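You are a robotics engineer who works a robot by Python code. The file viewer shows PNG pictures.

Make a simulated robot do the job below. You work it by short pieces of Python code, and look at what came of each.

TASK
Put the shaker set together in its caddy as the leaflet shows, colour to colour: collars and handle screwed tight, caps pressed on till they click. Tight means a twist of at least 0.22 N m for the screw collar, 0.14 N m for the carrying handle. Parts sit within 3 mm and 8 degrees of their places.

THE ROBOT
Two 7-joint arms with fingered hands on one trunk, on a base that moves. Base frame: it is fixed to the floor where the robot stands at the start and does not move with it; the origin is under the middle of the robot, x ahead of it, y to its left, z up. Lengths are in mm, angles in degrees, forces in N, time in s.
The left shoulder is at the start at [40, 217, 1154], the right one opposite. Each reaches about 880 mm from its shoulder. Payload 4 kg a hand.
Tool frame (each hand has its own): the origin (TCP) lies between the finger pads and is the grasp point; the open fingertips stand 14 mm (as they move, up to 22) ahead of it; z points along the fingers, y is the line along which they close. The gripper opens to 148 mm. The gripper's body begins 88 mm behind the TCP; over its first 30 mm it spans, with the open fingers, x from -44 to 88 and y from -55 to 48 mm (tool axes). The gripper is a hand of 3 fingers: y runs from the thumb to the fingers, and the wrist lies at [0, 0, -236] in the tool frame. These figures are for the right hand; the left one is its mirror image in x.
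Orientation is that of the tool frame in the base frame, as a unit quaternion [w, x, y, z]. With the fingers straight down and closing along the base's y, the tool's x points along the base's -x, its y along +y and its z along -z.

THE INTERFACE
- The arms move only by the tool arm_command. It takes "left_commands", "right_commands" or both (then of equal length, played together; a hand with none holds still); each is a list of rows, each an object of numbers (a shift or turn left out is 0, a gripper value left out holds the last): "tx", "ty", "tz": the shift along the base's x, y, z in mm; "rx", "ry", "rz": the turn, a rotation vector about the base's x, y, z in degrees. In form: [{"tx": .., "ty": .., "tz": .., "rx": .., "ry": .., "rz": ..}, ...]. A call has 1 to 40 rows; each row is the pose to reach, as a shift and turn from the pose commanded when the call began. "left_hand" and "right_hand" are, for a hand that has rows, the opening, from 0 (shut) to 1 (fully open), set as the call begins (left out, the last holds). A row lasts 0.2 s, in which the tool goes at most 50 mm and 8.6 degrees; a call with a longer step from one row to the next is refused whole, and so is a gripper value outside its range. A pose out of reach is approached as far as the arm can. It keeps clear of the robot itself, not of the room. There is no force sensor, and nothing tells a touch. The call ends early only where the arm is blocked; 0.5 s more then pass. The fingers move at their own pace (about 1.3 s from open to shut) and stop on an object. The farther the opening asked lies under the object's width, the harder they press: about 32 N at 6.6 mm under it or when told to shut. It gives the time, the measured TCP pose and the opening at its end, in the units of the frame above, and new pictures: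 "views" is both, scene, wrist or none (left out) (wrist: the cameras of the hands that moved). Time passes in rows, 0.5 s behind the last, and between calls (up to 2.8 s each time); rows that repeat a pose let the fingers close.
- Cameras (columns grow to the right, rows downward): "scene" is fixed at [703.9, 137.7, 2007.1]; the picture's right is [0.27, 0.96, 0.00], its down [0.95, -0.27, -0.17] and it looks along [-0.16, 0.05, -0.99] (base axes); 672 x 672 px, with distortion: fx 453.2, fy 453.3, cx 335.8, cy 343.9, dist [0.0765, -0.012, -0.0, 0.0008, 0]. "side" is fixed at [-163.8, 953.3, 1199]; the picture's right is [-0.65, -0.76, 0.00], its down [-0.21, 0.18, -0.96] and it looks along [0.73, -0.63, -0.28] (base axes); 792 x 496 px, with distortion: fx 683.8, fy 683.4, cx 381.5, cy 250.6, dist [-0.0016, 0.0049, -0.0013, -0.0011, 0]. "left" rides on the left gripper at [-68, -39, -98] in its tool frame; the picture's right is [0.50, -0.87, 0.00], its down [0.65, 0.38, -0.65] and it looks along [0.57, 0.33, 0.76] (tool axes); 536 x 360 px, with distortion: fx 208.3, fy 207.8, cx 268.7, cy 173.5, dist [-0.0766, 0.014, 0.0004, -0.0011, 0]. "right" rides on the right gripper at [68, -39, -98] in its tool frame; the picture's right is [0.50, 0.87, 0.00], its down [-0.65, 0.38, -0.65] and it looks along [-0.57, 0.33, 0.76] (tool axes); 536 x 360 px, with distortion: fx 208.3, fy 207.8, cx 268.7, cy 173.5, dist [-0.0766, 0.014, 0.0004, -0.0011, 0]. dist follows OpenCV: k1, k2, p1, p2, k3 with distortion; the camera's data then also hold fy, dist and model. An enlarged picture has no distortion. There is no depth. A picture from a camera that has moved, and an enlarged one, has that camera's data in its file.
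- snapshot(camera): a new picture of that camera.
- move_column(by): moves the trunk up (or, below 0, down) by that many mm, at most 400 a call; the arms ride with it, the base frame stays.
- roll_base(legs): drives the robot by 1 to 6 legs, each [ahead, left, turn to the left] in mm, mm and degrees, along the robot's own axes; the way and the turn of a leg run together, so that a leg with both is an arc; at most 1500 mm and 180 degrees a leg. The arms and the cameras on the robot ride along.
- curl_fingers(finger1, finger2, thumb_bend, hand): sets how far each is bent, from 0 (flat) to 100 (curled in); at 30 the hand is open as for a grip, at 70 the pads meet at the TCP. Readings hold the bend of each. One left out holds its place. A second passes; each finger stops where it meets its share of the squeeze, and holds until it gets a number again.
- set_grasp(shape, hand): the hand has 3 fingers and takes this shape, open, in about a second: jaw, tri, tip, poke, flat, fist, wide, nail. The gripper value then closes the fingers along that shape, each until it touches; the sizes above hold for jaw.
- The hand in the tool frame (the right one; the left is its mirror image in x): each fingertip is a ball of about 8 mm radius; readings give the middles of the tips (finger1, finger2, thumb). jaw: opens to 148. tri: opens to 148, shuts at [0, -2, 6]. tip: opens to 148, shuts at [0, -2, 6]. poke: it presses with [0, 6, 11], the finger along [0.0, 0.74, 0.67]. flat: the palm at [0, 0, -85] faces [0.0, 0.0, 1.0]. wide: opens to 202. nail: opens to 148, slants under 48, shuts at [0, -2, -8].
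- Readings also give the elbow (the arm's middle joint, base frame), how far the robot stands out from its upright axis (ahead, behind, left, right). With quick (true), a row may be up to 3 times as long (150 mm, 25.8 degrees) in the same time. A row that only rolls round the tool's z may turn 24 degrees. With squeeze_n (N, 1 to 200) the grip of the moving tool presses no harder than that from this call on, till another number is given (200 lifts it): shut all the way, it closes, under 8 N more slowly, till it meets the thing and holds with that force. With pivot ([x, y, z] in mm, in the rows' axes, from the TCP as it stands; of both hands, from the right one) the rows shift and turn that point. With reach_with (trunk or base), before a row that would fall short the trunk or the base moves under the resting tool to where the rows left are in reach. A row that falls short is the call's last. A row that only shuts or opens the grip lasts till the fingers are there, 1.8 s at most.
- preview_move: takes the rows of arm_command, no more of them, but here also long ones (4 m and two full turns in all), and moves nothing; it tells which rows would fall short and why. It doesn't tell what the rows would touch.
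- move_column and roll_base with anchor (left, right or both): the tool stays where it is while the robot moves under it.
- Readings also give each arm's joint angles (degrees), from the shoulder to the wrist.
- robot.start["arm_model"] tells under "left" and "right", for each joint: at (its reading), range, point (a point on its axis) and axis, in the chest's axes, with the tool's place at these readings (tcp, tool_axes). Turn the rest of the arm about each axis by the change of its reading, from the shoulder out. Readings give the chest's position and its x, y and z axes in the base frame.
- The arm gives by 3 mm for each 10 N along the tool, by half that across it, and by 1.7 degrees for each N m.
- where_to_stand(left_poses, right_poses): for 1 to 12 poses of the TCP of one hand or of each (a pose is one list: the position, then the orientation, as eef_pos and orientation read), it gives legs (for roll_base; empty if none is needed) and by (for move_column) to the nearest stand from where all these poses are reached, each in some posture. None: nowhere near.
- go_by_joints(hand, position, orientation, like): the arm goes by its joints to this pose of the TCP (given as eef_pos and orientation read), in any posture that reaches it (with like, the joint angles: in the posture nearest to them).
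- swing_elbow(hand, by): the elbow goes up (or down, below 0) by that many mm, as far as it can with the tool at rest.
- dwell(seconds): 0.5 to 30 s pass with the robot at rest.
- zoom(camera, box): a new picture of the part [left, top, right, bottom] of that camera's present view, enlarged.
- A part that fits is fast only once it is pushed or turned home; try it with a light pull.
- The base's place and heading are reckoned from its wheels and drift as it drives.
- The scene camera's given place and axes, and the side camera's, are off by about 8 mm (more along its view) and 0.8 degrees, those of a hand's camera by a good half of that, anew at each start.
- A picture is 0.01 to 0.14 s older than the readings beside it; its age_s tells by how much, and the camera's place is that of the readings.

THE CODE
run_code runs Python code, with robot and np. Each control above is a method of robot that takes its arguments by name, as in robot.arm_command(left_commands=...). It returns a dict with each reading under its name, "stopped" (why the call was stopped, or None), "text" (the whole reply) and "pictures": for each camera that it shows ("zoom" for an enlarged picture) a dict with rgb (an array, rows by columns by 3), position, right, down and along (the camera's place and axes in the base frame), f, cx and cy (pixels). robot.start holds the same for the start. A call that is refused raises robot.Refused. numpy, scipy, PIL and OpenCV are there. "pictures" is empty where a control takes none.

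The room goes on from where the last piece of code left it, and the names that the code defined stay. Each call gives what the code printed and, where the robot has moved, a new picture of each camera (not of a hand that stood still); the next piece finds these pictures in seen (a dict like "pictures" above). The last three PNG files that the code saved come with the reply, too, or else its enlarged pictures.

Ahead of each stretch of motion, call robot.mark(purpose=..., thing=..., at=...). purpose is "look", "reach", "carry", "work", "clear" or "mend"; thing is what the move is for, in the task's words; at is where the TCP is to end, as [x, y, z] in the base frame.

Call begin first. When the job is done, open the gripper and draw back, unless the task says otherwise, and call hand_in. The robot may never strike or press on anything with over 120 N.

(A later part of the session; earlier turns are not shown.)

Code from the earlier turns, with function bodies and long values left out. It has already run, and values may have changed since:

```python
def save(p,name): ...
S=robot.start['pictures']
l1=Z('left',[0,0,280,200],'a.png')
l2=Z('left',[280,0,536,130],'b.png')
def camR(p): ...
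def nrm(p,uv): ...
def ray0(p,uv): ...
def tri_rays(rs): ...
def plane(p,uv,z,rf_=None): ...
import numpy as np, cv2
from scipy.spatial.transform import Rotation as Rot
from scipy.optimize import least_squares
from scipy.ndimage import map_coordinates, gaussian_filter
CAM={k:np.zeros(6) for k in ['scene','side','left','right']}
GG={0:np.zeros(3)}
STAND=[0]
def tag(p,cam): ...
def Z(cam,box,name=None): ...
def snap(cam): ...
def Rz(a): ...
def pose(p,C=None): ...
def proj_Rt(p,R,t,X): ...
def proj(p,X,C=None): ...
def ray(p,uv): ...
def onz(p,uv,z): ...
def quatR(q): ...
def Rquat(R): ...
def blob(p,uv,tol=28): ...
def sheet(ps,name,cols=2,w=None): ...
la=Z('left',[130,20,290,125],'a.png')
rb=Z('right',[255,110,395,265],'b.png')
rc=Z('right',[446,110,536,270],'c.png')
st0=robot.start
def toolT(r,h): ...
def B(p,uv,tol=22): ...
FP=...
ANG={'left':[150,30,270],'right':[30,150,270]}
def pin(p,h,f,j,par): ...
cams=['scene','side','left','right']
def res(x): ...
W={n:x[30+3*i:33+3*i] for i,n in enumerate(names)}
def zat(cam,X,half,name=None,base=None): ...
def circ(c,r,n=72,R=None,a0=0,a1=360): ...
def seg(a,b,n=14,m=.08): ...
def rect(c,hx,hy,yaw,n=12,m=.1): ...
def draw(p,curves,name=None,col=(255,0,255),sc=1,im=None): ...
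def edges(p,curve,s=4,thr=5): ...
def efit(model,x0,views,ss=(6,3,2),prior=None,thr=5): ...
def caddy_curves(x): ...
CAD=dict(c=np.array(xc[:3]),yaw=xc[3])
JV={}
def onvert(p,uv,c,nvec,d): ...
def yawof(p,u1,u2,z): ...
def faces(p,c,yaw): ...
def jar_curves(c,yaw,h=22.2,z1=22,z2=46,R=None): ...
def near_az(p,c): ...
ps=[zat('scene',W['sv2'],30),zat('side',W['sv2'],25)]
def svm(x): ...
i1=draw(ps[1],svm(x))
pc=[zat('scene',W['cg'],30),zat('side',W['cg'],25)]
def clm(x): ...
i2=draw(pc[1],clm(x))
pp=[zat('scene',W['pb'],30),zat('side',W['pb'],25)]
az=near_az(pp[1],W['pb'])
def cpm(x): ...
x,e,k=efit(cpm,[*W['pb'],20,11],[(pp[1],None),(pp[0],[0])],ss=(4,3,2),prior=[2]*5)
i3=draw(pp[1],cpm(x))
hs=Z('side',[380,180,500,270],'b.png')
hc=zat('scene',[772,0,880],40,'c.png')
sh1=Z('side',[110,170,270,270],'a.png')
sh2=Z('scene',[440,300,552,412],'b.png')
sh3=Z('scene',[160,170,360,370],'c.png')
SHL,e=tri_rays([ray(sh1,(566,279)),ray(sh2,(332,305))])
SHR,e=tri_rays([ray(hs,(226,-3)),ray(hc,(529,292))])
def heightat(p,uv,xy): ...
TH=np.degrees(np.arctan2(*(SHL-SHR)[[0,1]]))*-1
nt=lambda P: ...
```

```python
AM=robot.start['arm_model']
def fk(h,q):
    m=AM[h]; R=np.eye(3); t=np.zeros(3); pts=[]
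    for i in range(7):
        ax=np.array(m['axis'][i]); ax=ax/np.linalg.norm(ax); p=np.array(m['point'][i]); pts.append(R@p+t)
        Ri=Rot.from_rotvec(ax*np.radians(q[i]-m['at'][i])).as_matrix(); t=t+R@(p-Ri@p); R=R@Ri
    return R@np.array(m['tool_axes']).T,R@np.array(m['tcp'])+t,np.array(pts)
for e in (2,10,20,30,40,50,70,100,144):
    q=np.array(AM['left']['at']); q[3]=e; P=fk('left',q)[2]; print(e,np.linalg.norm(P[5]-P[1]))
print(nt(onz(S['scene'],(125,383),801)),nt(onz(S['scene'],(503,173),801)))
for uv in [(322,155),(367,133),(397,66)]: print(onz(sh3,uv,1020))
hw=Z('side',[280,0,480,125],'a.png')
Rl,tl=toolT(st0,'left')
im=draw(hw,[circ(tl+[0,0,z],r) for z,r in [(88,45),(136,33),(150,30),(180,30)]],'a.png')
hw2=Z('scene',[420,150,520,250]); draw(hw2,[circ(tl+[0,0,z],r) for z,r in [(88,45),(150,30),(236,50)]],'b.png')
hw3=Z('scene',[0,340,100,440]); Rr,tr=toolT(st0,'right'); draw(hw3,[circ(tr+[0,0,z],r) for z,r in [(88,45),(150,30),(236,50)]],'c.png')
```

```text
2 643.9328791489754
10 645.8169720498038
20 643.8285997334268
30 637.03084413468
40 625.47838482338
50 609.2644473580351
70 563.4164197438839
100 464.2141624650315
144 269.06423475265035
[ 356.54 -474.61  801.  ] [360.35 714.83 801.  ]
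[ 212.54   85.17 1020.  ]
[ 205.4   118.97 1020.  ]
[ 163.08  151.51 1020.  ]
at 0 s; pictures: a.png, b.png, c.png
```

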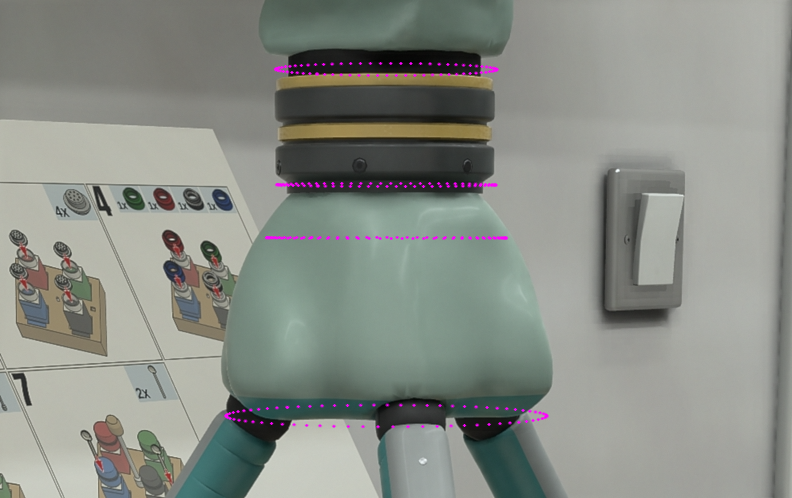

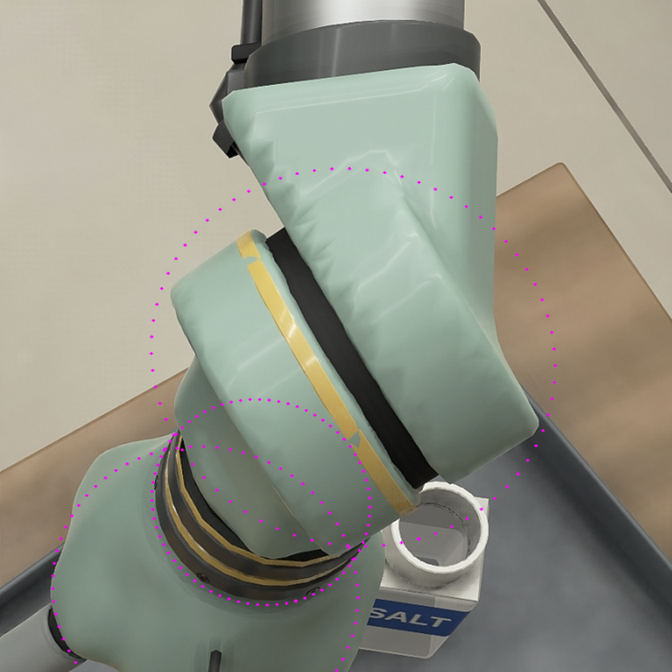

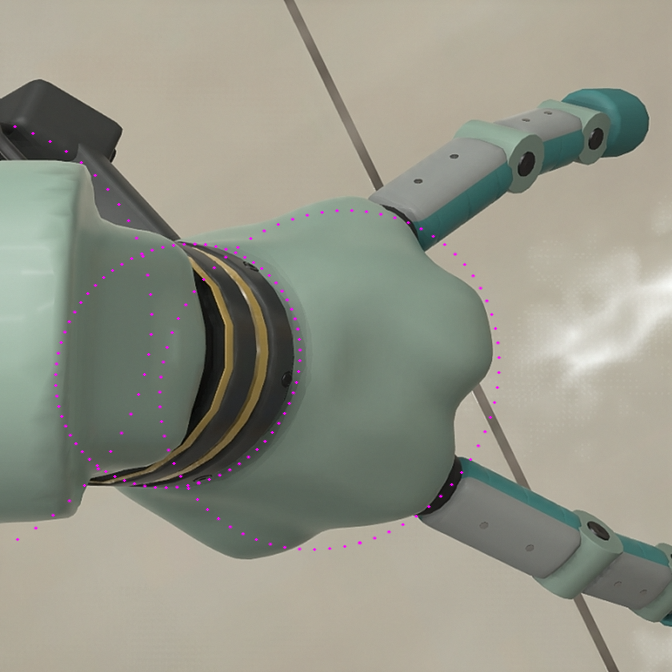

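```python
lib3=r'''
def Gm(g):
    return Rz(g[2]),np.array([g[0],g[1],0.])
def pose(p,C=None,G=None):
    c=(C or CAM)[p['cam']]
    R=p['R0']@Rot.from_rotvec(np.radians(c[3:6])).as_matrix(); t=np.array(p['position'],float)+p['R0']@c[:3]
    if p['cam'] in('left','right'):
        A,b=Gm((G or GG)[p['stand']]); R=A@R; t=A@t+b
    return R,t
def proj(p,X,C=None,G=None): return proj_Rt(p,*pose(p,C,G),X)
def toolW(r,h,G=None):
    A,b=Gm((G or GG)[r.get('stand',STAND[0])]); R,t=toolT(r,h); return A@R,A@t+b
def arc(dx,dy,dth,head):
    v=Rz(-head-dth/2)@[dx,dy,0]; k=np.sinc(dth/360.); return [float(v[0]/k),float(v[1]/k),float(dth)]
'''
exec(lib3)
robot.mark(purpose='reach',thing='cumin (green) jar',at=[519,550,1061])
leg=arc(6.4,197.7,-12,0); print(leg)
r=robot.roll_base(legs=[leg]); print(r['text'])
STAND[0]=1; GG[1]=np.zeros(3); r['stand']=1; rA=r
```

```text
[-14.326507326258277, 197.64700317958233, -12.0]
t: 2.2
left_eef_pos: [522.6, 549.7, 1060.5]
left_orientation: [0.0, 0.105, 0.995, -0.001]
left_finger_gap: 148.2
left_shape: jaw
left_bend: [30.0, 30.0, 30.0]
left_fingertips: [[-70.9, 41.7, 5.9], [71.1, 40.6, 5.5], [0.5, -82.4, 6.0]]
left_joint angles: [-22.6, 127.9, 14.7, 97.8, -82.4, 88.9, -100.4]
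left_elbow: [266.0, 655.1, 1353.4]
right_eef_pos: [454.4, -249.9, 1091.7]
right_orientation: [0.0, 0.105, 0.994, 0.0]
right_finger_gap: 147.8
right_shape: jaw
right_bend: [30.0, 30.0, 30.0]
right_fingertips: [[71.1, 41.4, 6.2], [-71.7, 41.5, 5.9], [0.7, -82.1, 6.4]]
right_joint angles: [115.8, 48.2, -100.1, 81.4, -119.6, 127.0, 78.1]
right_elbow: [185.4, -321.5, 1263.7]
trunk travel left (down, up): [-325.0, 181.0]
robot x, y, heading: [5.2, 195.1, -12.3]
stands out: [611.0, 276.0, 578.0, 538.0]
chest position: [14.2, 198.6, 1153.2]
chest axes: [[0.9779, -0.209, -0.004], [0.209, 0.9779, -0.0015], [0.0043, 0.0006, 1.0]]
at 2 s; pictures: scene, right, left, side
```

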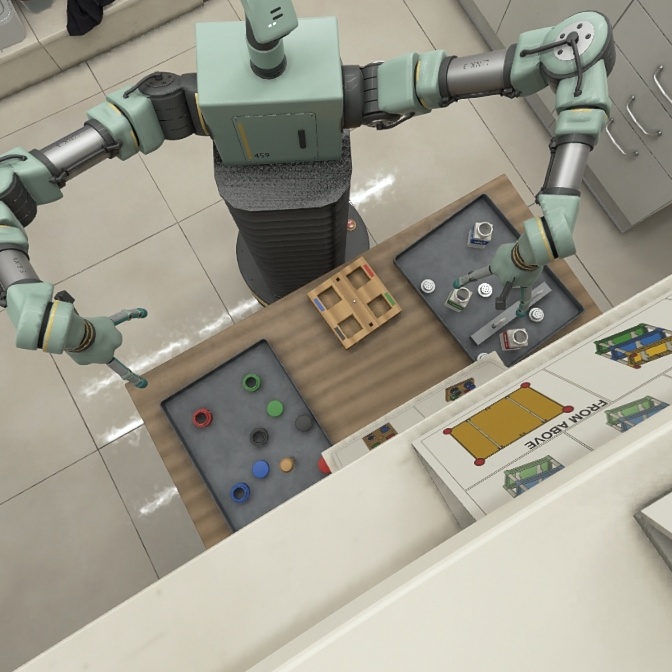

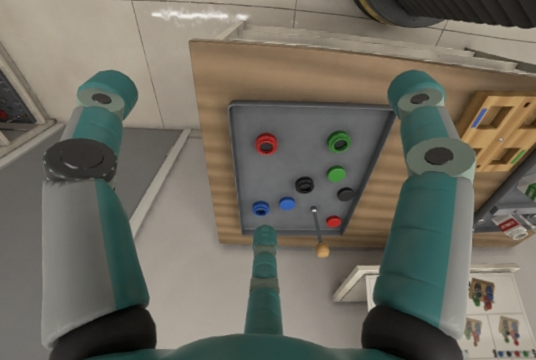

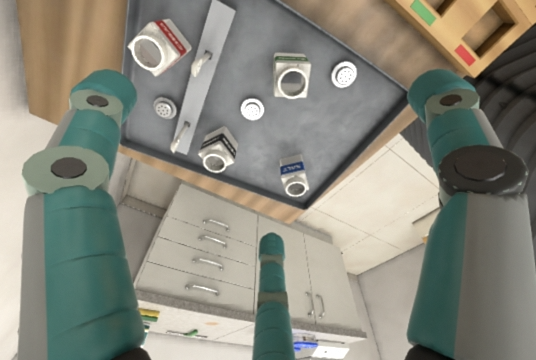

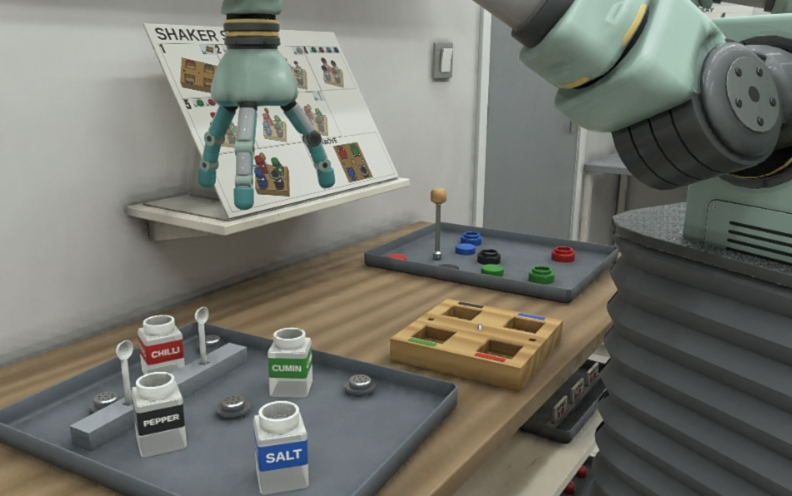

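```python
lib4=r'''
def locate(p,curves,X,search=10,thr=4):
    """2D shift of the model's edges that fits the picture best -> pixel of the point X"""
    if '_g' not in p: p['_g']=gaussian_filter(np.asarray(p['rgb'],float),(0.8,0.8,0))
    g=p['_g']; H,Wd=g.shape[:2]
    if '_gx' not in p: p['_gy'],p['_gx']=np.gradient(g,axis=(0,1))
    UV=[];N=[]
    for c in curves:
        uv=proj(p,c); T=np.gradient(uv,axis=0); T/=np.linalg.norm(T,axis=1)[:,None]+1e-9; UV.append(uv); N.append(np.c_[-T[:,1],T[:,0]])
    UV=np.vstack(UV);N=np.vstack(N)
    ins=(UV[:,0]>3)&(UV[:,0]<Wd-4)&(UV[:,1]>3)&(UV[:,1]<H-4)
    if ins.mean()<.6: return None
    UV=UV[ins];N=N[ins]
    k=np.arange(-search,search+.1,1.); D=np.array(np.meshgrid(k,k)).reshape(2,-1).T
    Q=np.rint(UV[None]+D[:,None]).astype(int); u=np.clip(Q[...,0],0,Wd-1); v=np.clip(Q[...,1],0,H-1)
    G=np.linalg.norm(p['_gx'][v,u]*N[None,:,0:1]+p['_gy'][v,u]*N[None,:,1:2],axis=2)
    d=D[np.argmax(np.sqrt(G).mean(1))].copy()
    for s in (2,1.5):
        kk=np.arange(-s-.5,s+.75,.25); Q=UV[:,None]+d+kk[None,:,None]*N[:,None]
        V=np.stack([map_coordinates(g[...,c],[Q[...,1],Q[...,0]],order=1,mode='nearest') for c in range(3)],-1)
        Gr=np.linalg.norm(V[:,4:]-V[:,:-4],axis=2); k2=kk[2:-2]; i=Gr.argmax(1); ok=(Gr.max(1)>thr)&(i>0)&(i<len(k2)-1)
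        if ok.sum()<8: return None
        so=least_squares(lambda e:N[ok]@e-k2[i][ok],[0,0],loss='cauchy',f_scale=.5); d+=so.x
    return proj(p,X)[0]+d,(np.abs(so.fun)<.8).sum()/len(ins),d
def model(n,p,X=None):
    X=W[n] if X is None else X; az=near_az(p,X)
    if n[0]=='j': return [circ(X,19),circ(X,15.85)]
    if n[:2]=='sv': return [circ(X-[0,0,8.4],19,a0=az-130,a1=az+130),circ(X,12.1)]
    if n[0]=='c': return [circ(X,16.8),circ(X,14.3),circ(X-[0,0,7.2],23,a0=az-130,a1=az+130)]
    if n[0]=='p': return [circ(X,20.7)]
    if n[0]=='l': return rect(X,20.1,5.1,CAD['yaw'],12,.12)
    if n=='knob': return [circ(X,11.5)]
OBS=[]   # (name, pic, uv)
PINS=[]  # (pic, reading, hand, finger, joint, uv)
def observe(n,p,search=10,q=.55,show=None):
    m=model(n,p); L=locate(p,m,W[n],search)
    if L is None or L[1]<q: return None
    OBS.append((n,p,L[0])); return L
def pinW(p,r,h,f,j,par,G=None,C=None):
    R,t=toolW(r,h,G); a=np.radians(ANG[h][f]); er=np.array([np.cos(a),np.sin(a),0]); et=np.array([-er[1],er[0],0])
    if j==2: return t+R@(82*er+[0,0,4])
    rr,w,z=par[j]; c=t+R@(rr*er+[0,0,z]); s=np.sign((np.array(p['position'])-c)@(R@et)); return c+s*w*(R@et)
'''
exec(lib4)
PAR=np.array([[78.59,8.21,-15.73],[66.77,9.15,-47.77]])
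st0['stand']=0
for p,h,f,j,uv in FP: PINS.append((p,st0,h,f,j,np.array(uv,float)))
for k,(a,b) in dict(lr=(-1,1),lg=(1,1),lk=(1,-1),lb=(-1,-1)).items(): W[k]=CAD['c']+Rz(CAD['yaw'])@[48*a,82*b,.8]
NAMES=['lr','lg','lk','lb','jg','jb','jr','jk','sv1','sv2','sv3','cr','cg','ck','cb','pg','pb','pk']
# fixed cameras, sharp views of each part
for n in NAMES:
    for cam in('scene','side'):
        p=zat(cam,W[n],25); L=observe(n,p,6); print(n,cam,None if L is None else (L[1].round(2),L[2]),end=' | ')
    print()
for n,p in [('lr',l2),('lg',l2),('jg',la),('sv1',la),('sv2',la),('jb',l1),('sv3',l1)]+[(n,rb) for n in ['cr','cg','ck','cb','pg','pb','pk']]+[('lb',rc),('lg',rc),('jg',rc)]:
    L=observe(n,p,4); print(n,p['cam'],None if L is None else (L[1].round(2),L[2]))
Z('side',[250,35,400,135],'a.png'); Z('side',[325,135,385,190],'b.png');  Z('right',[446,255,536,360],'c.png')
```

```text
lr scene (np.float64(1.0), array([-0.4 , -0.29])) | lr side (np.float64(0.75), array([ 0.61, -1.13])) | 
lg scene (np.float64(1.0), array([-0.19, -0.25])) | lg side (np.float64(0.71), array([-1.72,  1.51])) | 
lk scene (np.float64(1.0), array([-0.05, -0.16])) | lk side (np.float64(0.75), array([-1.46,  1.39])) | 
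lb scene (np.float64(1.0), array([-0.29, -0.11])) | lb side (np.float64(0.75), array([-0.95,  0.94])) | 
jg scene (np.float64(0.88), array([-1.11, -0.4 ])) | jg side (np.float64(0.88), array([-0.92,  0.2 ])) | 
jb scene (np.float64(0.92), array([-1.41, -0.61])) | jb side (np.float64(0.91), array([-0.52, -0.18])) | 
jr scene (np.float64(0.9), array([-1. , -0.3])) | jr side (np.float64(0.78), array([-1.76,  0.21])) | 
jk scene None | jk side (np.float64(0.85), array([-0.7, -0.1])) | 
sv1 scene (np.float64(1.0), array([-0.6, -0.3])) | sv1 side (np.float64(0.85), array([-0.85, -2.01])) | 
sv2 scene (np.float64(0.96), array([ 0.6, -0.7])) | sv2 side (np.float64(0.69), array([-4.71, -1.46])) | 
sv3 scene (np.float64(0.98), array([-1.42, -2.15])) | sv3 side (np.float64(0.62), array([ 0.22, -2.12])) | 
cr scene (np.float64(0.6), array([-1.43,  0.18])) | cr side None | 
cg scene (np.float64(0.69), array([-1.28, -0.83])) | cg side None | 
ck scene (np.float64(0.61), array([-0.84,  0.75])) | ck side None | 
cb scene (np.float64(0.68), array([-1.66,  0.15])) | cb side None | 
pg scene (np.float64(0.6), array([0.62, 0.08])) | pg side (np.float64(0.56), array([-0.1 ,  1.16])) | 
pb scene (np.float64(0.96), array([-0.28,  0.69])) | pb side (np.float64(0.62), array([ 0.7 , -1.78])) | 
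pk scene (np.float64(0.78), array([ 1.41, -0.61])) | pk side None | 
lr left (np.float64(1.0), array([-0.24, -0.17]))
lg left (np.float64(1.0), array([-0.34,  0.01]))
jg left (np.float64(0.88), array([ 0.53, -0.38]))
sv1 left (np.float64(1.0), array([ 0.18, -0.33]))
sv2 left (np.float64(0.97), array([-0.71, -0.02]))
jb left (np.float64(0.93), array([ 0.09, -0.57]))
sv3 left None
cr right (np.float64(0.82), array([-0.69,  1.41]))
cg right (np.float64(0.78), array([-0.63,  0.27]))
ck right (np.float64(0.56), array([-0.37,  1.21]))
cb right (np.float64(0.69), array([-0.56,  1.38]))
pg right (np.float64(1.0), array([0.08, 0.86]))
pb right (np.float64(1.0), array([0.03, 1.88]))
pk right (np.float64(0.71), array([0.23, 1.76]))
lb right (np.float64(0.98), array([-1.15,  0.69]))
lg right (np.float64(0.75), array([-0.16,  0.24]))
jg right (np.float64(0.63), array([1.2 , 1.27]))
at 2 s; pictures: a.png, b.png, c.png
```

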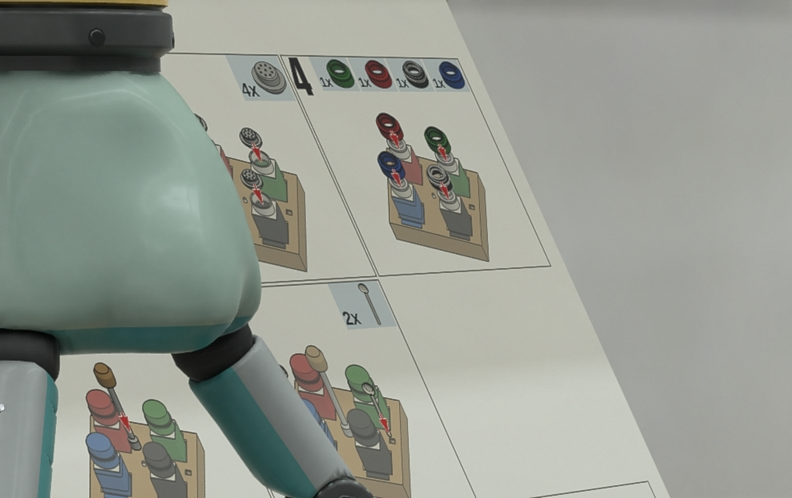

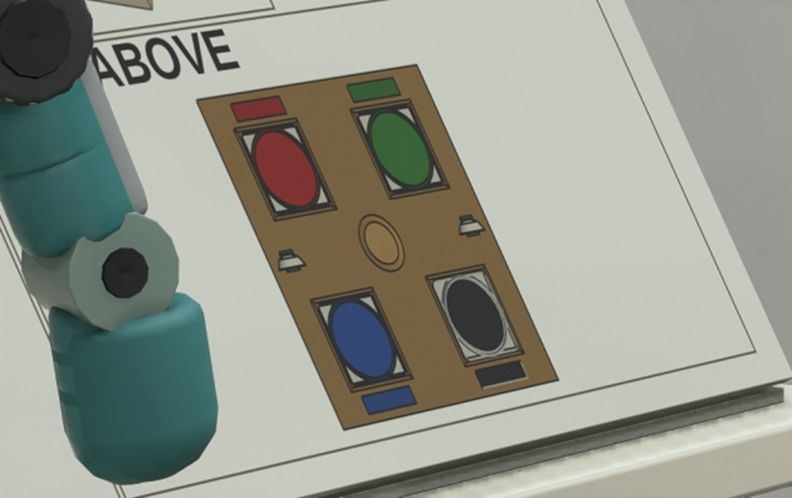

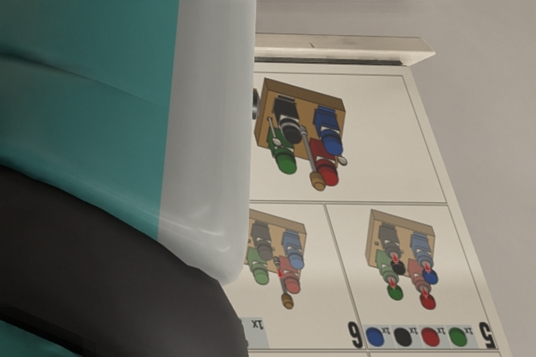

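```python
def wrist_obs(cam,names,search=12,half=45,verbose=True):
    base=snap(cam); out=[]
    for n in names:
        R,t=pose(base); Xc=(W[n]-t)@R
        if Xc[2]<30 or abs(Xc[0]/Xc[2])>1.3 or abs(Xc[1]/Xc[2])>.85: continue
        p=zat(cam,W[n],half,base=base); L=observe(n,p,search)
        if verbose: print(n,cam,None if L is None else (float(L[1].round(2)),L[2]),end=' | ')
        if L is not None: out.append(p)
    if verbose: print()
    return out
o1=wrist_obs('left',['lr','lg','jg','jb','jr','jk','sv1','sv2','sv3'],25)
o2=wrist_obs('right',['lb','lk','lg','cr','cg','ck','cb','pg','pb','pk'],16)
sheet([draw(p,model(n,p),sc=1) for n,p,uv in OBS if p['stand']==1 and p['cam'] in('left','right')],'a.png',cols=4)
pa=zat('side',toolW(rA,'left')[1]+[0,0,25],60); pb_=zat('scene',toolW(rA,'left')[1]+[0,0,25],80); pc_=zat('scene',toolW(rA,'right')[1]+[0,0,25],80)
def pinims(L):
    return [draw(p,[np.array([pinW(p,r,h,f,j,PAR) for f in range(3) for j in range(2)])]) for p,r,h in L]
sheet(pinims([(pa,rA,'left'),(pb_,rA,'left'),(pc_,rA,'right')]),'b.png')
```

```text
lr left (0.75, array([  9.31, -10.21])) | lg left (0.79, array([  7.48, -13.33])) | jg left (0.56, array([  0.46, -13.78])) | jb left (0.77, array([-1.51, -6.49])) | jr left None | jk left (0.58, array([ -6.12, -11.98])) | sv1 left (0.65, array([  2.79, -13.77])) | sv2 left (0.76, array([ -5.07, -11.49])) | sv3 left (0.81, array([ -6.44, -12.27])) | 
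lb right (1.0, array([-13.76,   6.99])) | lk right None | cr right (0.56, array([-8.43,  5.08])) | cg right (0.58, array([-9.64,  3.02])) | ck right None | cb right (0.68, array([-8.48,  4.6 ])) | pg right (0.82, array([-7.84,  4.57])) | pb right (0.67, array([-7.34,  6.28])) | pk right (0.86, array([-6.52,  6.31])) |
at 2 s; pictures: b.png
```

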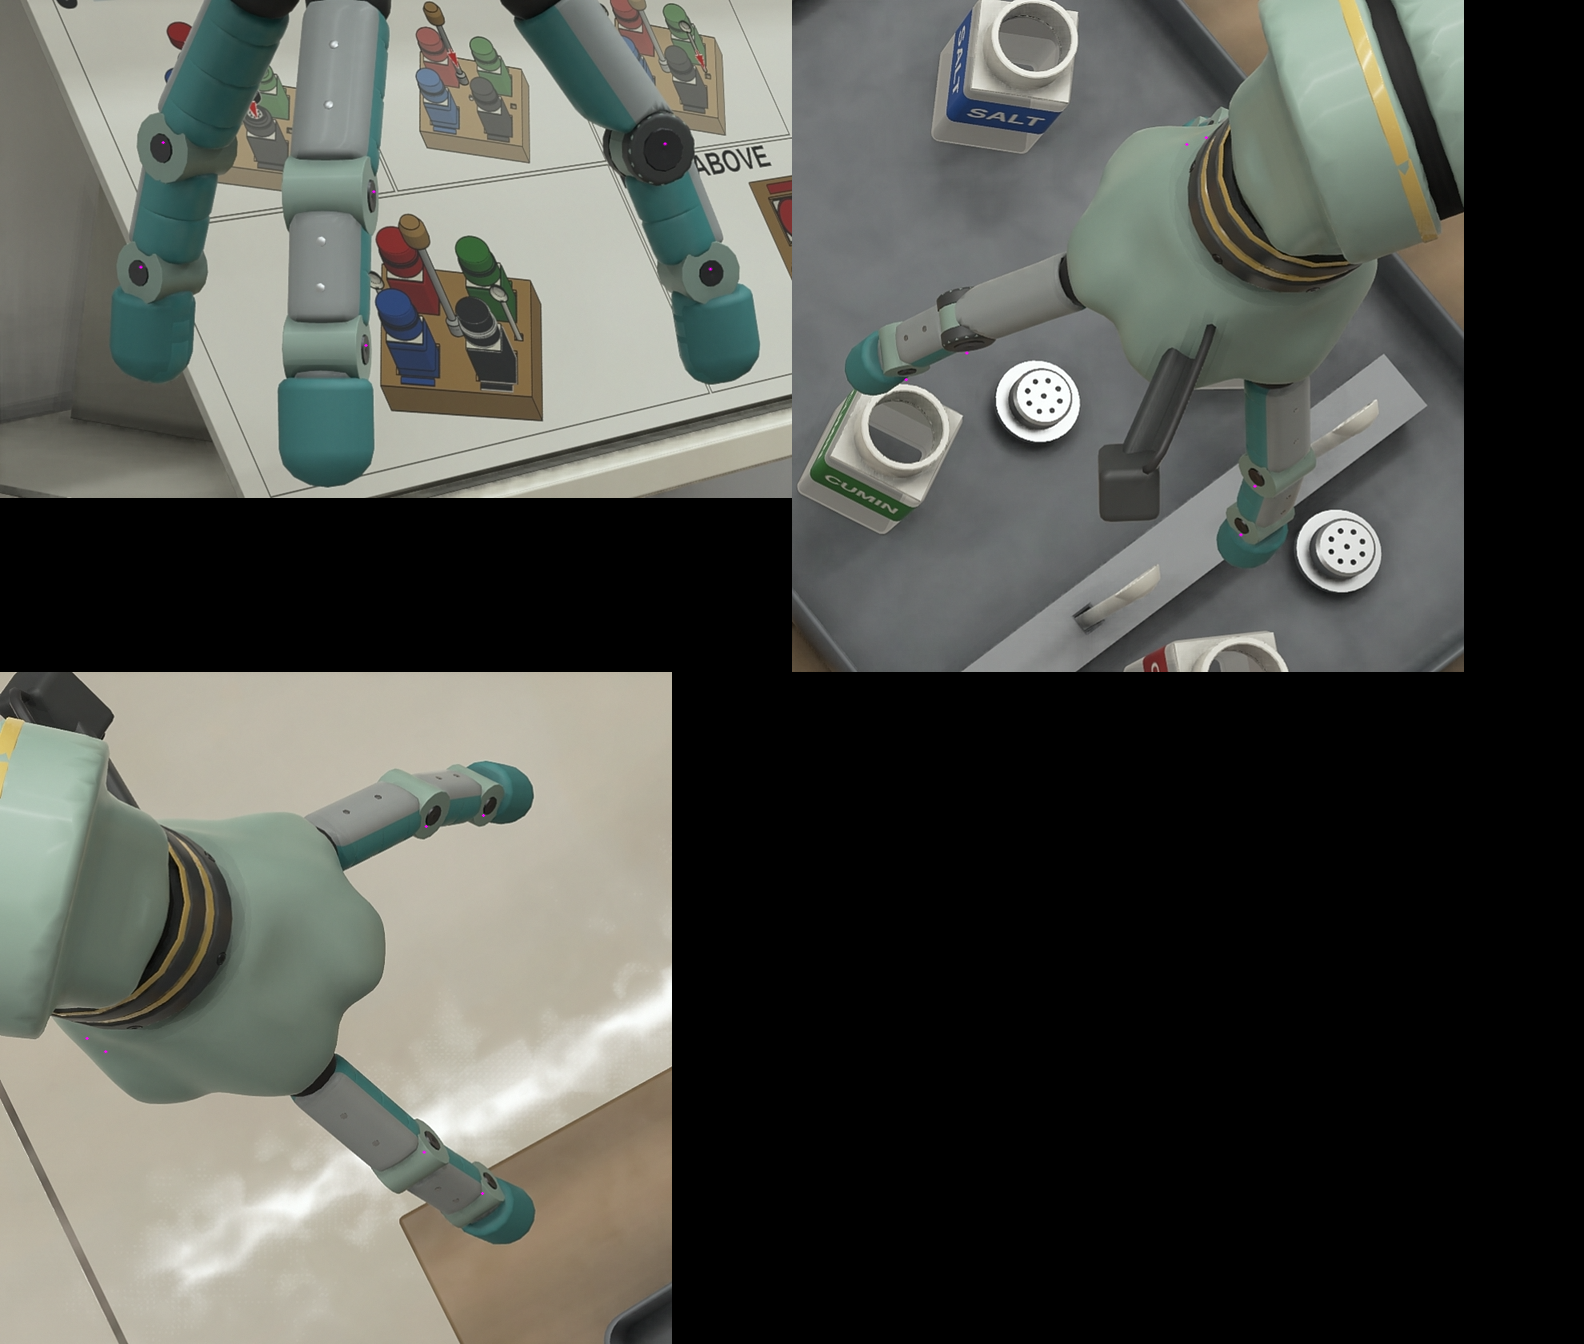

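```python
for p,h,f,j,uv in [(pa,'left',0,1,(161,147)),(pa,'left',0,0,(138,272)),(pa,'left',2,0,(711,274)),(pa,'left',1,1,(373,196)),(pa,'left',1,0,(366,350)),
 (pb_,'left',2,0,(114,371)),(pb_,'left',0,1,(464,477)),(pb_,'left',0,0,(450,526)),(pc_,'right',0,1,(433,145)),(pc_,'right',0,0,(490,133)),(pc_,'right',1,1,(432,467)),(pc_,'right',1,0,(489,510))]:
    PINS.append((p,rA,h,f,j,B(p,np.array(uv,float),18)))
lib5=r'''
from scipy.sparse import lil_matrix
EXTRA=[]  # callables (C,G,Wd)->residuals
def pkey(p): return (p['cam'],p['stand'])+tuple(np.round(p['position'],1))
def bundle(verbose=True):
    global PAR
    names=sorted({n for n,_,_ in OBS}); stands=[s for s in GG if s]; keys=sorted({pkey(p) for _,p,_ in OBS if p['cam'] in('left','right')})
    x0=np.r_[np.concatenate([CAM[c] for c in cams]),PAR.ravel(),np.concatenate([GG[s] for s in stands]),np.concatenate([W[n] for n in names]),np.zeros(6*len(keys))]
    i1=30+3*len(stands); i2=i1+3*len(names); ni={n:i for i,n in enumerate(names)}; ki={k:i for i,k in enumerate(keys)}
    grp={}
    for k,(n,p,uv) in enumerate(OBS): grp.setdefault(pkey(p),[]).append(k)
    NR=np.array([nrm(p,uv)[0] for n,p,uv in OBS]); F=np.array([p['f'] for n,p,uv in OBS]); IX=np.array([ni[n] for n,_,_ in OBS])
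    Dd=np.array([np.linalg.norm(W[n]-p['position']) for n,p,uv in OBS]); SG=np.hypot(.5/F,.15/Dd)
    def un(x):
        C={c:x[6*i:6*i+6] for i,c in enumerate(cams)}; G={0:np.zeros(3),**{s:x[30+3*i:33+3*i] for i,s in enumerate(stands)}}
        return C,G,x[24:30].reshape(2,3),x[i1:i2].reshape(-1,3),x[i2:].reshape(-1,6)
    def f(x):
        C,G,par,X,E=un(x); o=np.zeros((len(OBS),2))
        for key,ks in grp.items():
            p=OBS[ks[0]][1]; R,t=pose(p,C,G)
            if key in ki: e=E[ki[key]]; R=Rot.from_rotvec(np.radians(e[3:])).as_matrix()@R; t=t+e[:3]
            Xc=(X[IX[ks]]-t)@R; o[ks]=(Xc[:,:2]/Xc[:,2:]-NR[ks])/SG[ks,None]
        o=[o.ravel()]
        for p,r,h,fi,j,uv in PINS:
            P=pinW(p,r,h,fi,j,par,G); d=np.linalg.norm(P-p['position']); o.append((proj(p,P,C,G)[0]-uv)/np.hypot(1,((0.6 if j<2 else 1.2) if p['cam'] in('scene','side') else .2)*p['f']/d))
        for c in cams: o.append(C[c]/((1 if c in('scene','side') else .55)*np.array([6,6,12,.6,.6,.6])))
        o.append((E/[.4,.4,.4,.1,.1,.1]).ravel())
        Wd={n:X[i] for n,i in ni.items()}
        o.append(np.array([Wd[n]-W[n] for n in names]).ravel()/30)
        for grp_ in (['lr','lg','lk','lb'],['jg','jb','jr','jk'],['sv1','sv2','sv3'],['cr','cg','ck','cb'],['pg','pb','pk']):
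            z=np.array([Wd[n][2] for n in grp_ if n in Wd]); o.append((z-z.mean())/.15)
        for e in EXTRA: o.append(np.atleast_1d(e(C,G,Wd)))
        return np.concatenate(o)
    so=least_squares(f,x0,loss='soft_l1',x_scale='jac',max_nfev=25); C,G,PAR,X,E=un(so.x)
    for c in cams: CAM[c]=C[c].copy()
    for s in stands: GG[s]=G[s].copy()
    ch={n:X[i]-W[n] for n,i in ni.items()}
    for n,i in ni.items(): W[n]=X[i].copy()
    cov=np.sqrt(np.diag(np.linalg.pinv(so.jac.T@so.jac)))
    rr=so.fun[:2*len(OBS)].reshape(-1,2)
    if verbose:
        for i,c in enumerate(cams): print(c,CAM[c],'+-',cov[6*i:6*i+6])
        print('G',GG,'PAR',PAR.ravel()); print('rms',np.sqrt((rr**2).mean()),'bad',[(OBS[k][0],OBS[k][1]['cam'],rr[k].round(1).tolist()) for k in np.where(np.abs(rr).max(1)>2.5)[0]])
        print('pose noise',np.abs(E).max(0))
    bundle.E=dict(zip(keys,E))
    return ch
def caddy_from_labels(names=('lr','lg','lk','lb')):
    P=np.array([W[n] for n in names]); Q=np.array([[-48,82],[48,82],[48,-82],[-48,-82.]]); c=P.mean(0); D=P[:,:2]-c[:2]
    yaw=np.degrees(np.arctan2((Q[:,0]*D[:,1]-Q[:,1]*D[:,0]).sum(),(Q*D).sum()))
    CAD['c']=c-[0,0,.8]; CAD['yaw']=yaw; return D-Q@Rz(yaw)[:2,:2].T
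'''
exec(lib5)
import time; t0=time.time(); ch=bundle(); print(time.time()-t0)
for n in ch: print(n,W[n],ch[n])
print(caddy_from_labels(),CAD)
```

```text
scene [-7.26  5.71 -8.57 -0.22  0.36  0.19] +- [1.45 1.44 0.89 0.08 0.07 0.03]
side [ 2.14 -0.48 -1.62  0.27 -0.36 -0.06] +- [0.67 0.87 0.99 0.04 0.04 0.04]
left [-1.96 -3.03 11.46  0.   -0.13  0.12] +- [0.3  0.54 0.6  0.12 0.11 0.08]
right [ 4.23 -0.44  2.59 -0.34  0.27  0.09] +- [0.31 0.57 0.63 0.1  0.09 0.08]
G {0: array([0., 0., 0.]), 1: array([-2.61,  2.  ,  0.05])} PAR [ 78.63   8.25 -15.56  66.81   9.13 -47.65]
rms 0.41699382139634716 bad []
pose noise [0.37 0.24 0.7  0.02 0.06 0.08]
7.733435392379761
cb [ 816.06 -146.08  825.38] [ 0.45 -0.3   0.22]
cg [555.63 -51.33 825.35] [-0.22 -0.   -0.91]
ck [696.3  -67.63 825.35] [0.69 0.03 0.04]
cr [ 609.51 -195.7   825.36] [ 0.36  0.05 -0.12]
jb [340.28 648.57 877.1 ] [-0.51  0.88  0.08]
jg [492.55 537.48 877.08] [-0.02  0.76  0.19]
jk [478.35 711.65 877.18] [0.14 0.86 0.02]
jr [636.93 640.3  877.09] [0.34 1.1  0.4 ]
lb [405.76 175.43 833.21] [ 0.34  0.43 -0.47]
lg [441.97 362.36 833.31] [ 0.1   0.85 -0.38]
lk [496.39 207.42 833.29] [ 0.36  0.71 -0.4 ]
lr [351.19 330.37 833.39] [-0.07  0.57 -0.3 ]
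pb [775.37 -83.07 816.58] [0.64 0.32 0.99]
pg [638.36  -9.59 816.59] [ 0.38  0.65 -0.27]
pk [694.87  51.79 816.66] [0.63 1.18 0.16]
sv1 [431.85 477.3  820.55] [0.25 0.73 0.35]
sv2 [485.26 622.17 820.64] [0.23 1.61 0.5 ]
sv3 [588.32 729.93 820.63] [-0.54  1.08  1.03]
[[-0.14  0.06]
 [ 0.09  0.18]
 [ 0.06 -0.06]
 [-0.02 -0.18]] {'c': array([423.83, 268.9 , 832.5 ]), 'yaw': np.float64(19.390348756035323)}
at 2 s; pictures: none, as the robot has not moved
```

```python
lib6=r'''
D0=np.diag([-1.,1,-1])
def Rtool(s): return Rot.from_rotvec(np.radians([s[4],s[5],0])).as_matrix()@Rz(s[3])@D0
def state(R,t,near):
    z=-R[:,2]; ax=np.cross([0,0,1.],z); a=np.arcsin(min(1,np.linalg.norm(ax))); tl=ax/(np.linalg.norm(ax)+1e-12)*a
    Y=Rot.from_rotvec(-tl).as_matrix()@R@D0; psi=np.degrees(np.arctan2(Y[1,0],Y[0,0])); psi+=360*np.round((near-psi)/360)
    return np.r_[t,psi,np.degrees(tl[:2])]
CMD={}; LAST={}
def meas(h,r=None):
    r=r or LAST['r']; return state(*toolW(r,h),CMD[h][3] if h in CMD else 0)
def sync(h,k=1.): CMD[h]=CMD[h]+k*(meas(h)-CMD[h])
def WP(p,psi=None,tilt=None,v=42,b=25): return dict(p=np.array(p,float),psi=psi,tilt=tilt,v=v,b=b)
def plan(s0,wps,acc=16.,wmax=8.3):
    P=[np.array(s0,float)]; 
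    for w in wps: P.append(np.r_[w['p'],np.nan if w['psi'] is None else w['psi'],(np.nan,np.nan) if w['tilt'] is None else w['tilt']])
    P=np.array(P); L=np.r_[0,np.cumsum(np.linalg.norm(np.diff(P[:,:3],axis=0),axis=1)+1e-6)]
    for k in (3,4,5):
        ok=~np.isnan(P[:,k]); P[:,k]=np.interp(L,L[ok],P[ok,k])
    ml=lambda d:max(np.linalg.norm(d[:3]),4*np.linalg.norm(d[3:]),1e-6)
    pts=[P[0]];V=[wps[0]['v']]
    for i in range(1,len(P)):
        d0=P[i]-P[i-1]; v0=wps[i-1]['v']
        if i<len(P)-1:
            d1=P[i+1]-P[i]; b=wps[i-1]['b']; a=P[i]-d0*min(.5,b/ml(d0)); c=P[i]+d1*min(.5,b/ml(d1)); v1=wps[i]['v']
        else: a=P[i]
        st=pts[-1]; n=max(2,int(ml(a-st)/.5))
        for s in np.linspace(0,1,n+1)[1:]: pts.append(st+(a-st)*s); V.append(v0)
        if i<len(P)-1:
            for s in np.linspace(0,1,61)[1:]: pts.append((1-s)**2*a+2*s*(1-s)*P[i]+s*s*c); V.append(min(v0+(v1-v0)*s,max(np.sqrt(acc*b*1.3),4)) if np.dot(d0[:3],d1[:3])<.7*np.linalg.norm(d0[:3])*np.linalg.norm(d1[:3]) else v0+(v1-v0)*s)
    pts=np.array(pts); d=np.diff(pts,axis=0); ds=np.array([ml(q) for q in d]); an=np.linalg.norm(d[:,3:],axis=1)+1e-12; lin=np.linalg.norm(d[:,:3],axis=1)+1e-12
    v=np.minimum(np.array(V[1:])*ds/lin,wmax*ds/an); v[0]=min(v[0],acc*.5); v[-1]=min(v[-1],acc*.4)
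    for i in range(1,len(v)): v[i]=min(v[i],np.sqrt(v[i-1]**2+2*acc*ds[i]))
    for i in range(len(v)-2,-1,-1): v[i]=min(v[i],np.sqrt(v[i+1]**2+2*acc*ds[i]))
    T=np.r_[0,np.cumsum(ds/v)]; n=max(1,int(np.ceil(T[-1]-1e-6))); tt=np.linspace(0,T[-1],n+1)[1:]
    return np.array([np.interp(tt,T,pts[:,k]) for k in range(6)]).T
def rows_of(s0,Sq):
    A,_=Gm(GG[STAND[0]]); R0=Rtool(s0); out=[]; prev=np.zeros(3)
    for s in Sq:
        d=A.T@(s[:3]-s0[:3]); rv=Rot.from_matrix(A.T@Rtool(s)@R0.T@A).as_rotvec(); n=np.linalg.norm(rv)
        if n>1e-9: rv=min([rv*(1+k*2*np.pi/n) for k in(-1,0,1)],key=lambda q:np.linalg.norm(q-prev))
        prev=rv; rv=np.degrees(rv); out.append(dict(zip(['tx','ty','tz','rx','ry','rz'],[round(float(x),3) for x in np.r_[d,rv]])))
    return out
def tips(h,r=None): return np.array((r or LAST['r'])[h+'_fingertips'],float)
def report(h):
    r=LAST['r']; m=meas(h); T=tips(h)
    print(f"{h} t={r['t']} at",m,'err',m-CMD[h],'gap',r[h+'_finger_gap'],'tip r',np.hypot(T[:,0],T[:,1]),'z',T[:,2],'q',r[h+'_joint angles'],('STOPPED '+str(r['stopped'])) if r['stopped'] else '')
def play(seqs,gaps=None,sq=None,quiet=False,**kw):
    n=max(len(s) for s in seqs.values()); assert n<=40,n
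    a={}
    for h,s in seqs.items():
        s=np.vstack([s]+[s[-1:]]*(n-len(s))); a[h+'_commands']=rows_of(CMD[h],s)
    for h,g in (gaps or {}).items():
        if g is not None: a[h+'_hand']=float(np.clip(g/148.,0,1))
    if sq is not None: a['squeeze_n']=sq
    r=robot.arm_command(**a,**kw); r['stand']=STAND[0]; LAST['r']=r; LOG.append(r)
    for h,s in seqs.items():
        CMD[h]=np.array(s[-1],float)
        if not quiet or r['stopped']: report(h)
    if r['stopped']: print(r['text']); raise RuntimeError('stopped')
    return r
LOG=[]
def go(h,wps,gap=None,sq=None,pre=0,post=0,**kw):
    s=plan(CMD[h],wps); s=np.vstack([CMD[h][None]]*pre+[s]+[s[-1:]]*post)
    return play({h:s},{h:gap},sq,**kw)
def grip(h,gap,sq=None,**kw): return play({h:CMD[h][None]},{h:gap},sq,**kw)
def preview(h,wps,s0=None):
    s=plan(CMD[h] if s0 is None else s0,wps); 
    if len(s)>40: s=s[np.linspace(0,len(s)-1,40).astype(int)]
    r=robot.preview_move(**{h+'_commands':rows_of(CMD[h],s)}); print(len(s),r['text'])
def mark(purpose,thing,at):
    A,b=Gm(GG[STAND[0]]); robot.mark(purpose=purpose,thing=thing,at=[round(float(x),1) for x in A.T@(np.array(at[:3],float)-b)])
def pocket(k):
    a,b=dict(r=(-1,1),g=(1,1),k=(1,-1),b=(-1,-1))[k]; return CAD['c']+Rz(CAD['yaw'])@[48*a,48*b,0]
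'''
exec(lib6)
LAST['r']=rA
for h in('left','right'): CMD[h]=meas(h); print(CMD[h])
J=W['jg']; wp=[WP([J[0],J[1],915],psi=12)]
print(plan(CMD['left'],wp)); preview('left',wp)
preview('left',[WP(W['jr']+[0,0,110],psi=0),WP(W['jr']+[0,0,5]),WP([*W['sv3'][:2],900]),WP([*W['sv3'][:2],820]),WP([*W['sv4'][:2],820]),WP(pocket('b')+[0,0,130]),WP(pocket('b')+[0,0,50])])
mark('reach','cumin (green) jar',J+[0,0,6])
r=go('left',wp,gap=62); print(r['text'])
```

```text
[ 519.48  552.18 1060.5   -11.99   -0.11    0.01]
[ 452.02 -247.48 1091.7   -12.01    0.     -0.  ]
[[ 517.08  550.88 1047.55   -9.86   -0.11    0.01]
 [ 512.33  548.28 1021.9    -5.63   -0.11    0.01]
 [ 505.67  544.64  985.87    0.31   -0.11    0.01]
 [ 499.13  541.08  950.55    6.14   -0.11    0.01]
 [ 494.66  538.64  926.43   10.12   -0.11    0.01]
 [ 492.55  537.48  915.     12.     -0.11    0.01]]
6 every row is in reach
left fingertips at the last pose, as now bent (base frame): [[556.0, 589.0, 910.0], [417.0, 559.0, 911.0], [512.0, 453.0, 911.0]]
37 left hand would fall short: row 16, 17, 18, 19, 20, 21, 22, 23, 32, 33, 34, 35, 36, 37 (row 16: joint 1 at its end (1 is at the shoulder); short by 18.0 mm and 0.0 degrees; another posture of the arm reaches the last pose; with reach_with the robot looks for a place from which the rows are in reach)
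left fingertips at the last pose, as now bent (base frame): [[467.0, 245.0, 878.0], [325.0, 245.0, 878.0], [396.0, 122.0, 878.0]]
left t=4.6 at [492.19 536.76 918.4   11.87   0.1    0.13] err [-0.35 -0.73  3.4  -0.13  0.22  0.11] gap 61.4 tip r [38.58 37.46 39.41] z [6.5 5.3 6.9] q [-35.7, 121.8, 12.9, 110.9, -90.9, 67.3, -55.1] 
t: 4.6
left_eef_pos: [495.3, 534.3, 918.4]
left_orientation: [-0.001, -0.103, 0.995, 0.001]
left_finger_gap: 61.4
left_shape: jaw
left_bend: [53.0, 53.0, 53.0]
left_fingertips: [[-33.4, 19.3, 6.5], [32.8, 18.1, 5.3], [-0.7, -39.4, 6.9]]
left_joint angles: [-35.7, 121.8, 12.9, 110.9, -90.9, 67.3, -55.1]
left_elbow: [292.5, 672.0, 1299.8]
right_eef_pos: [454.1, -250.8, 1090.9]
right_orientation: [0.0, 0.106, 0.994, 0.0]
right_finger_gap: 147.8
right_shape: jaw
right_bend: [30.0, 30.0, 30.0]
right_fingertips: [[71.1, 41.4, 6.2], [-71.7, 41.5, 5.9], [0.7, -82.1, 6.4]]
right_joint angles: [115.8, 48.2, -100.1, 81.4, -119.6, 127.0, 78.1]
right_elbow: [185.4, -321.5, 1263.7]
left joints allow a turn about the tool's z of: [110.0, -230.0]
trunk travel left (down, up): [-325.0, 181.0]
robot x, y, heading: [5.2, 194.9, -12.3]
stands out: [611.0, 276.0, 603.0, 540.0]
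chest position: [12.8, 196.9, 1154.0]
chest axes: [[0.9779, -0.2092, -0.0039], [0.2092, 0.9779, -0.0003], [0.0039, -0.0005, 1.0]]
at 5 s; pictures: scene, left, side
```

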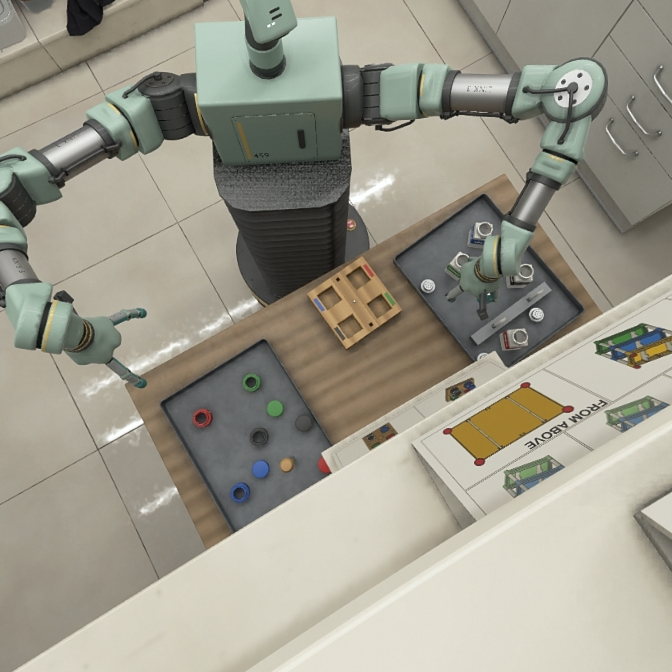

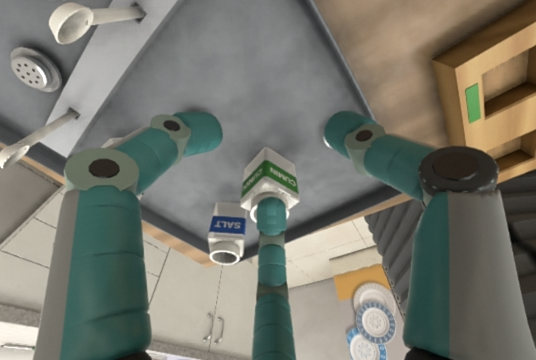

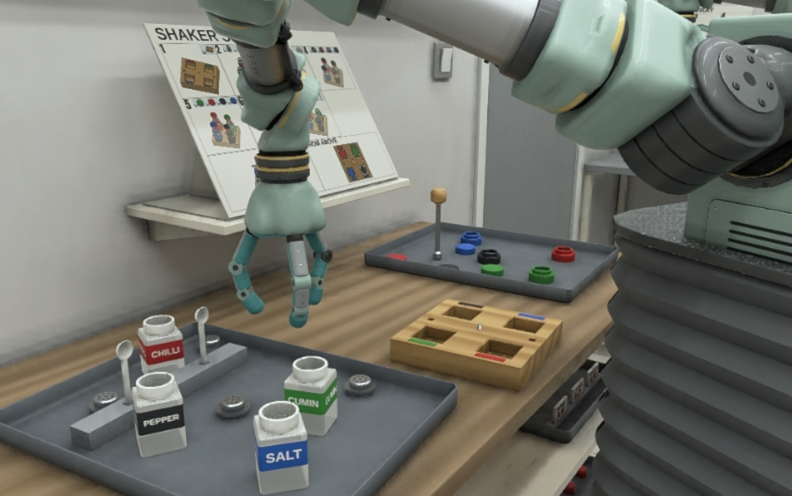

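```python
a=Z('scene',[390,190,600,400],'a.png'); b=Z('side',[200,260,400,450],'b.png'); c=Z('left',[190,100,350,280],'c.png')
def check(names,cams_=('scene','side'),search=8):
    for n in names:
        for cam in cams_:
            p=zat(cam,W[n],25); L=locate(p,model(n,p),W[n],search); print(n,cam,None if L is None else (float(L[1].round(2)),L[2]),end=' | ')
        print()
check(NAMES)
```

```text
lr scene (1.0, array([0.29, 0.12])) | lr side (0.73, array([ 0.98, -1.42])) | 
lg scene (1.0, array([0.  , 0.08])) | lg side (0.5, array([ 1.99, -1.48])) | 
lk scene (1.0, array([-0.29, -0.14])) | lk side (0.75, array([-0.01,  0.09])) | 
lb scene (1.0, array([ 0.06, -0.29])) | lb side (0.75, array([ 1.48, -1.29])) | 
jg scene (0.06, array([5.13, 8.24])) | jg side None | 
jb scene (0.92, array([0.12, 0.11])) | jb side (0.87, array([0.1 , 0.14])) | 
jr scene (0.86, array([-0.36, -0.07])) | jr side (0.81, array([-0.3 ,  0.03])) | 
jk scene (0.82, array([-0.22,  0.22])) | jk side (0.85, array([ 0.04, -0.32])) | 
sv1 scene (1.0, array([ 0.04, -0.18])) | sv1 side (0.91, array([0.2 , 0.07])) | 
sv2 scene (0.17, array([3.52, 3.18])) | sv2 side (0.72, array([-0.18,  0.01])) | 
sv3 scene (0.99, array([0.15, 0.06])) | sv3 side (0.68, array([-0.13, -0.17])) | 
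cr scene (0.63, array([-0.1 ,  0.14])) | cr side (0.46, array([-0.31,  0.55])) | 
cg scene (0.68, array([-0.01,  0.33])) | cg side (0.42, array([-0.27,  0.37])) | 
ck scene (0.61, array([0.05, 0.13])) | ck side (0.4, array([-1.17,  0.26])) | 
cb scene (0.75, array([ 0.12, -0.28])) | cb side (0.45, array([-0.15,  0.44])) | 
pg scene (0.57, array([0.33, 0.55])) | pg side (0.53, array([ 0.12, -0.25])) | 
pb scene (0.9, array([0.28, 0.16])) | pb side (0.65, array([-0.37, -0.04])) | 
pk scene (0.78, array([-0.15, -0.6 ])) | pk side (0.5, array([-3.17,  0.48])) |
at 5 s; pictures: a.png, b.png, c.png
```

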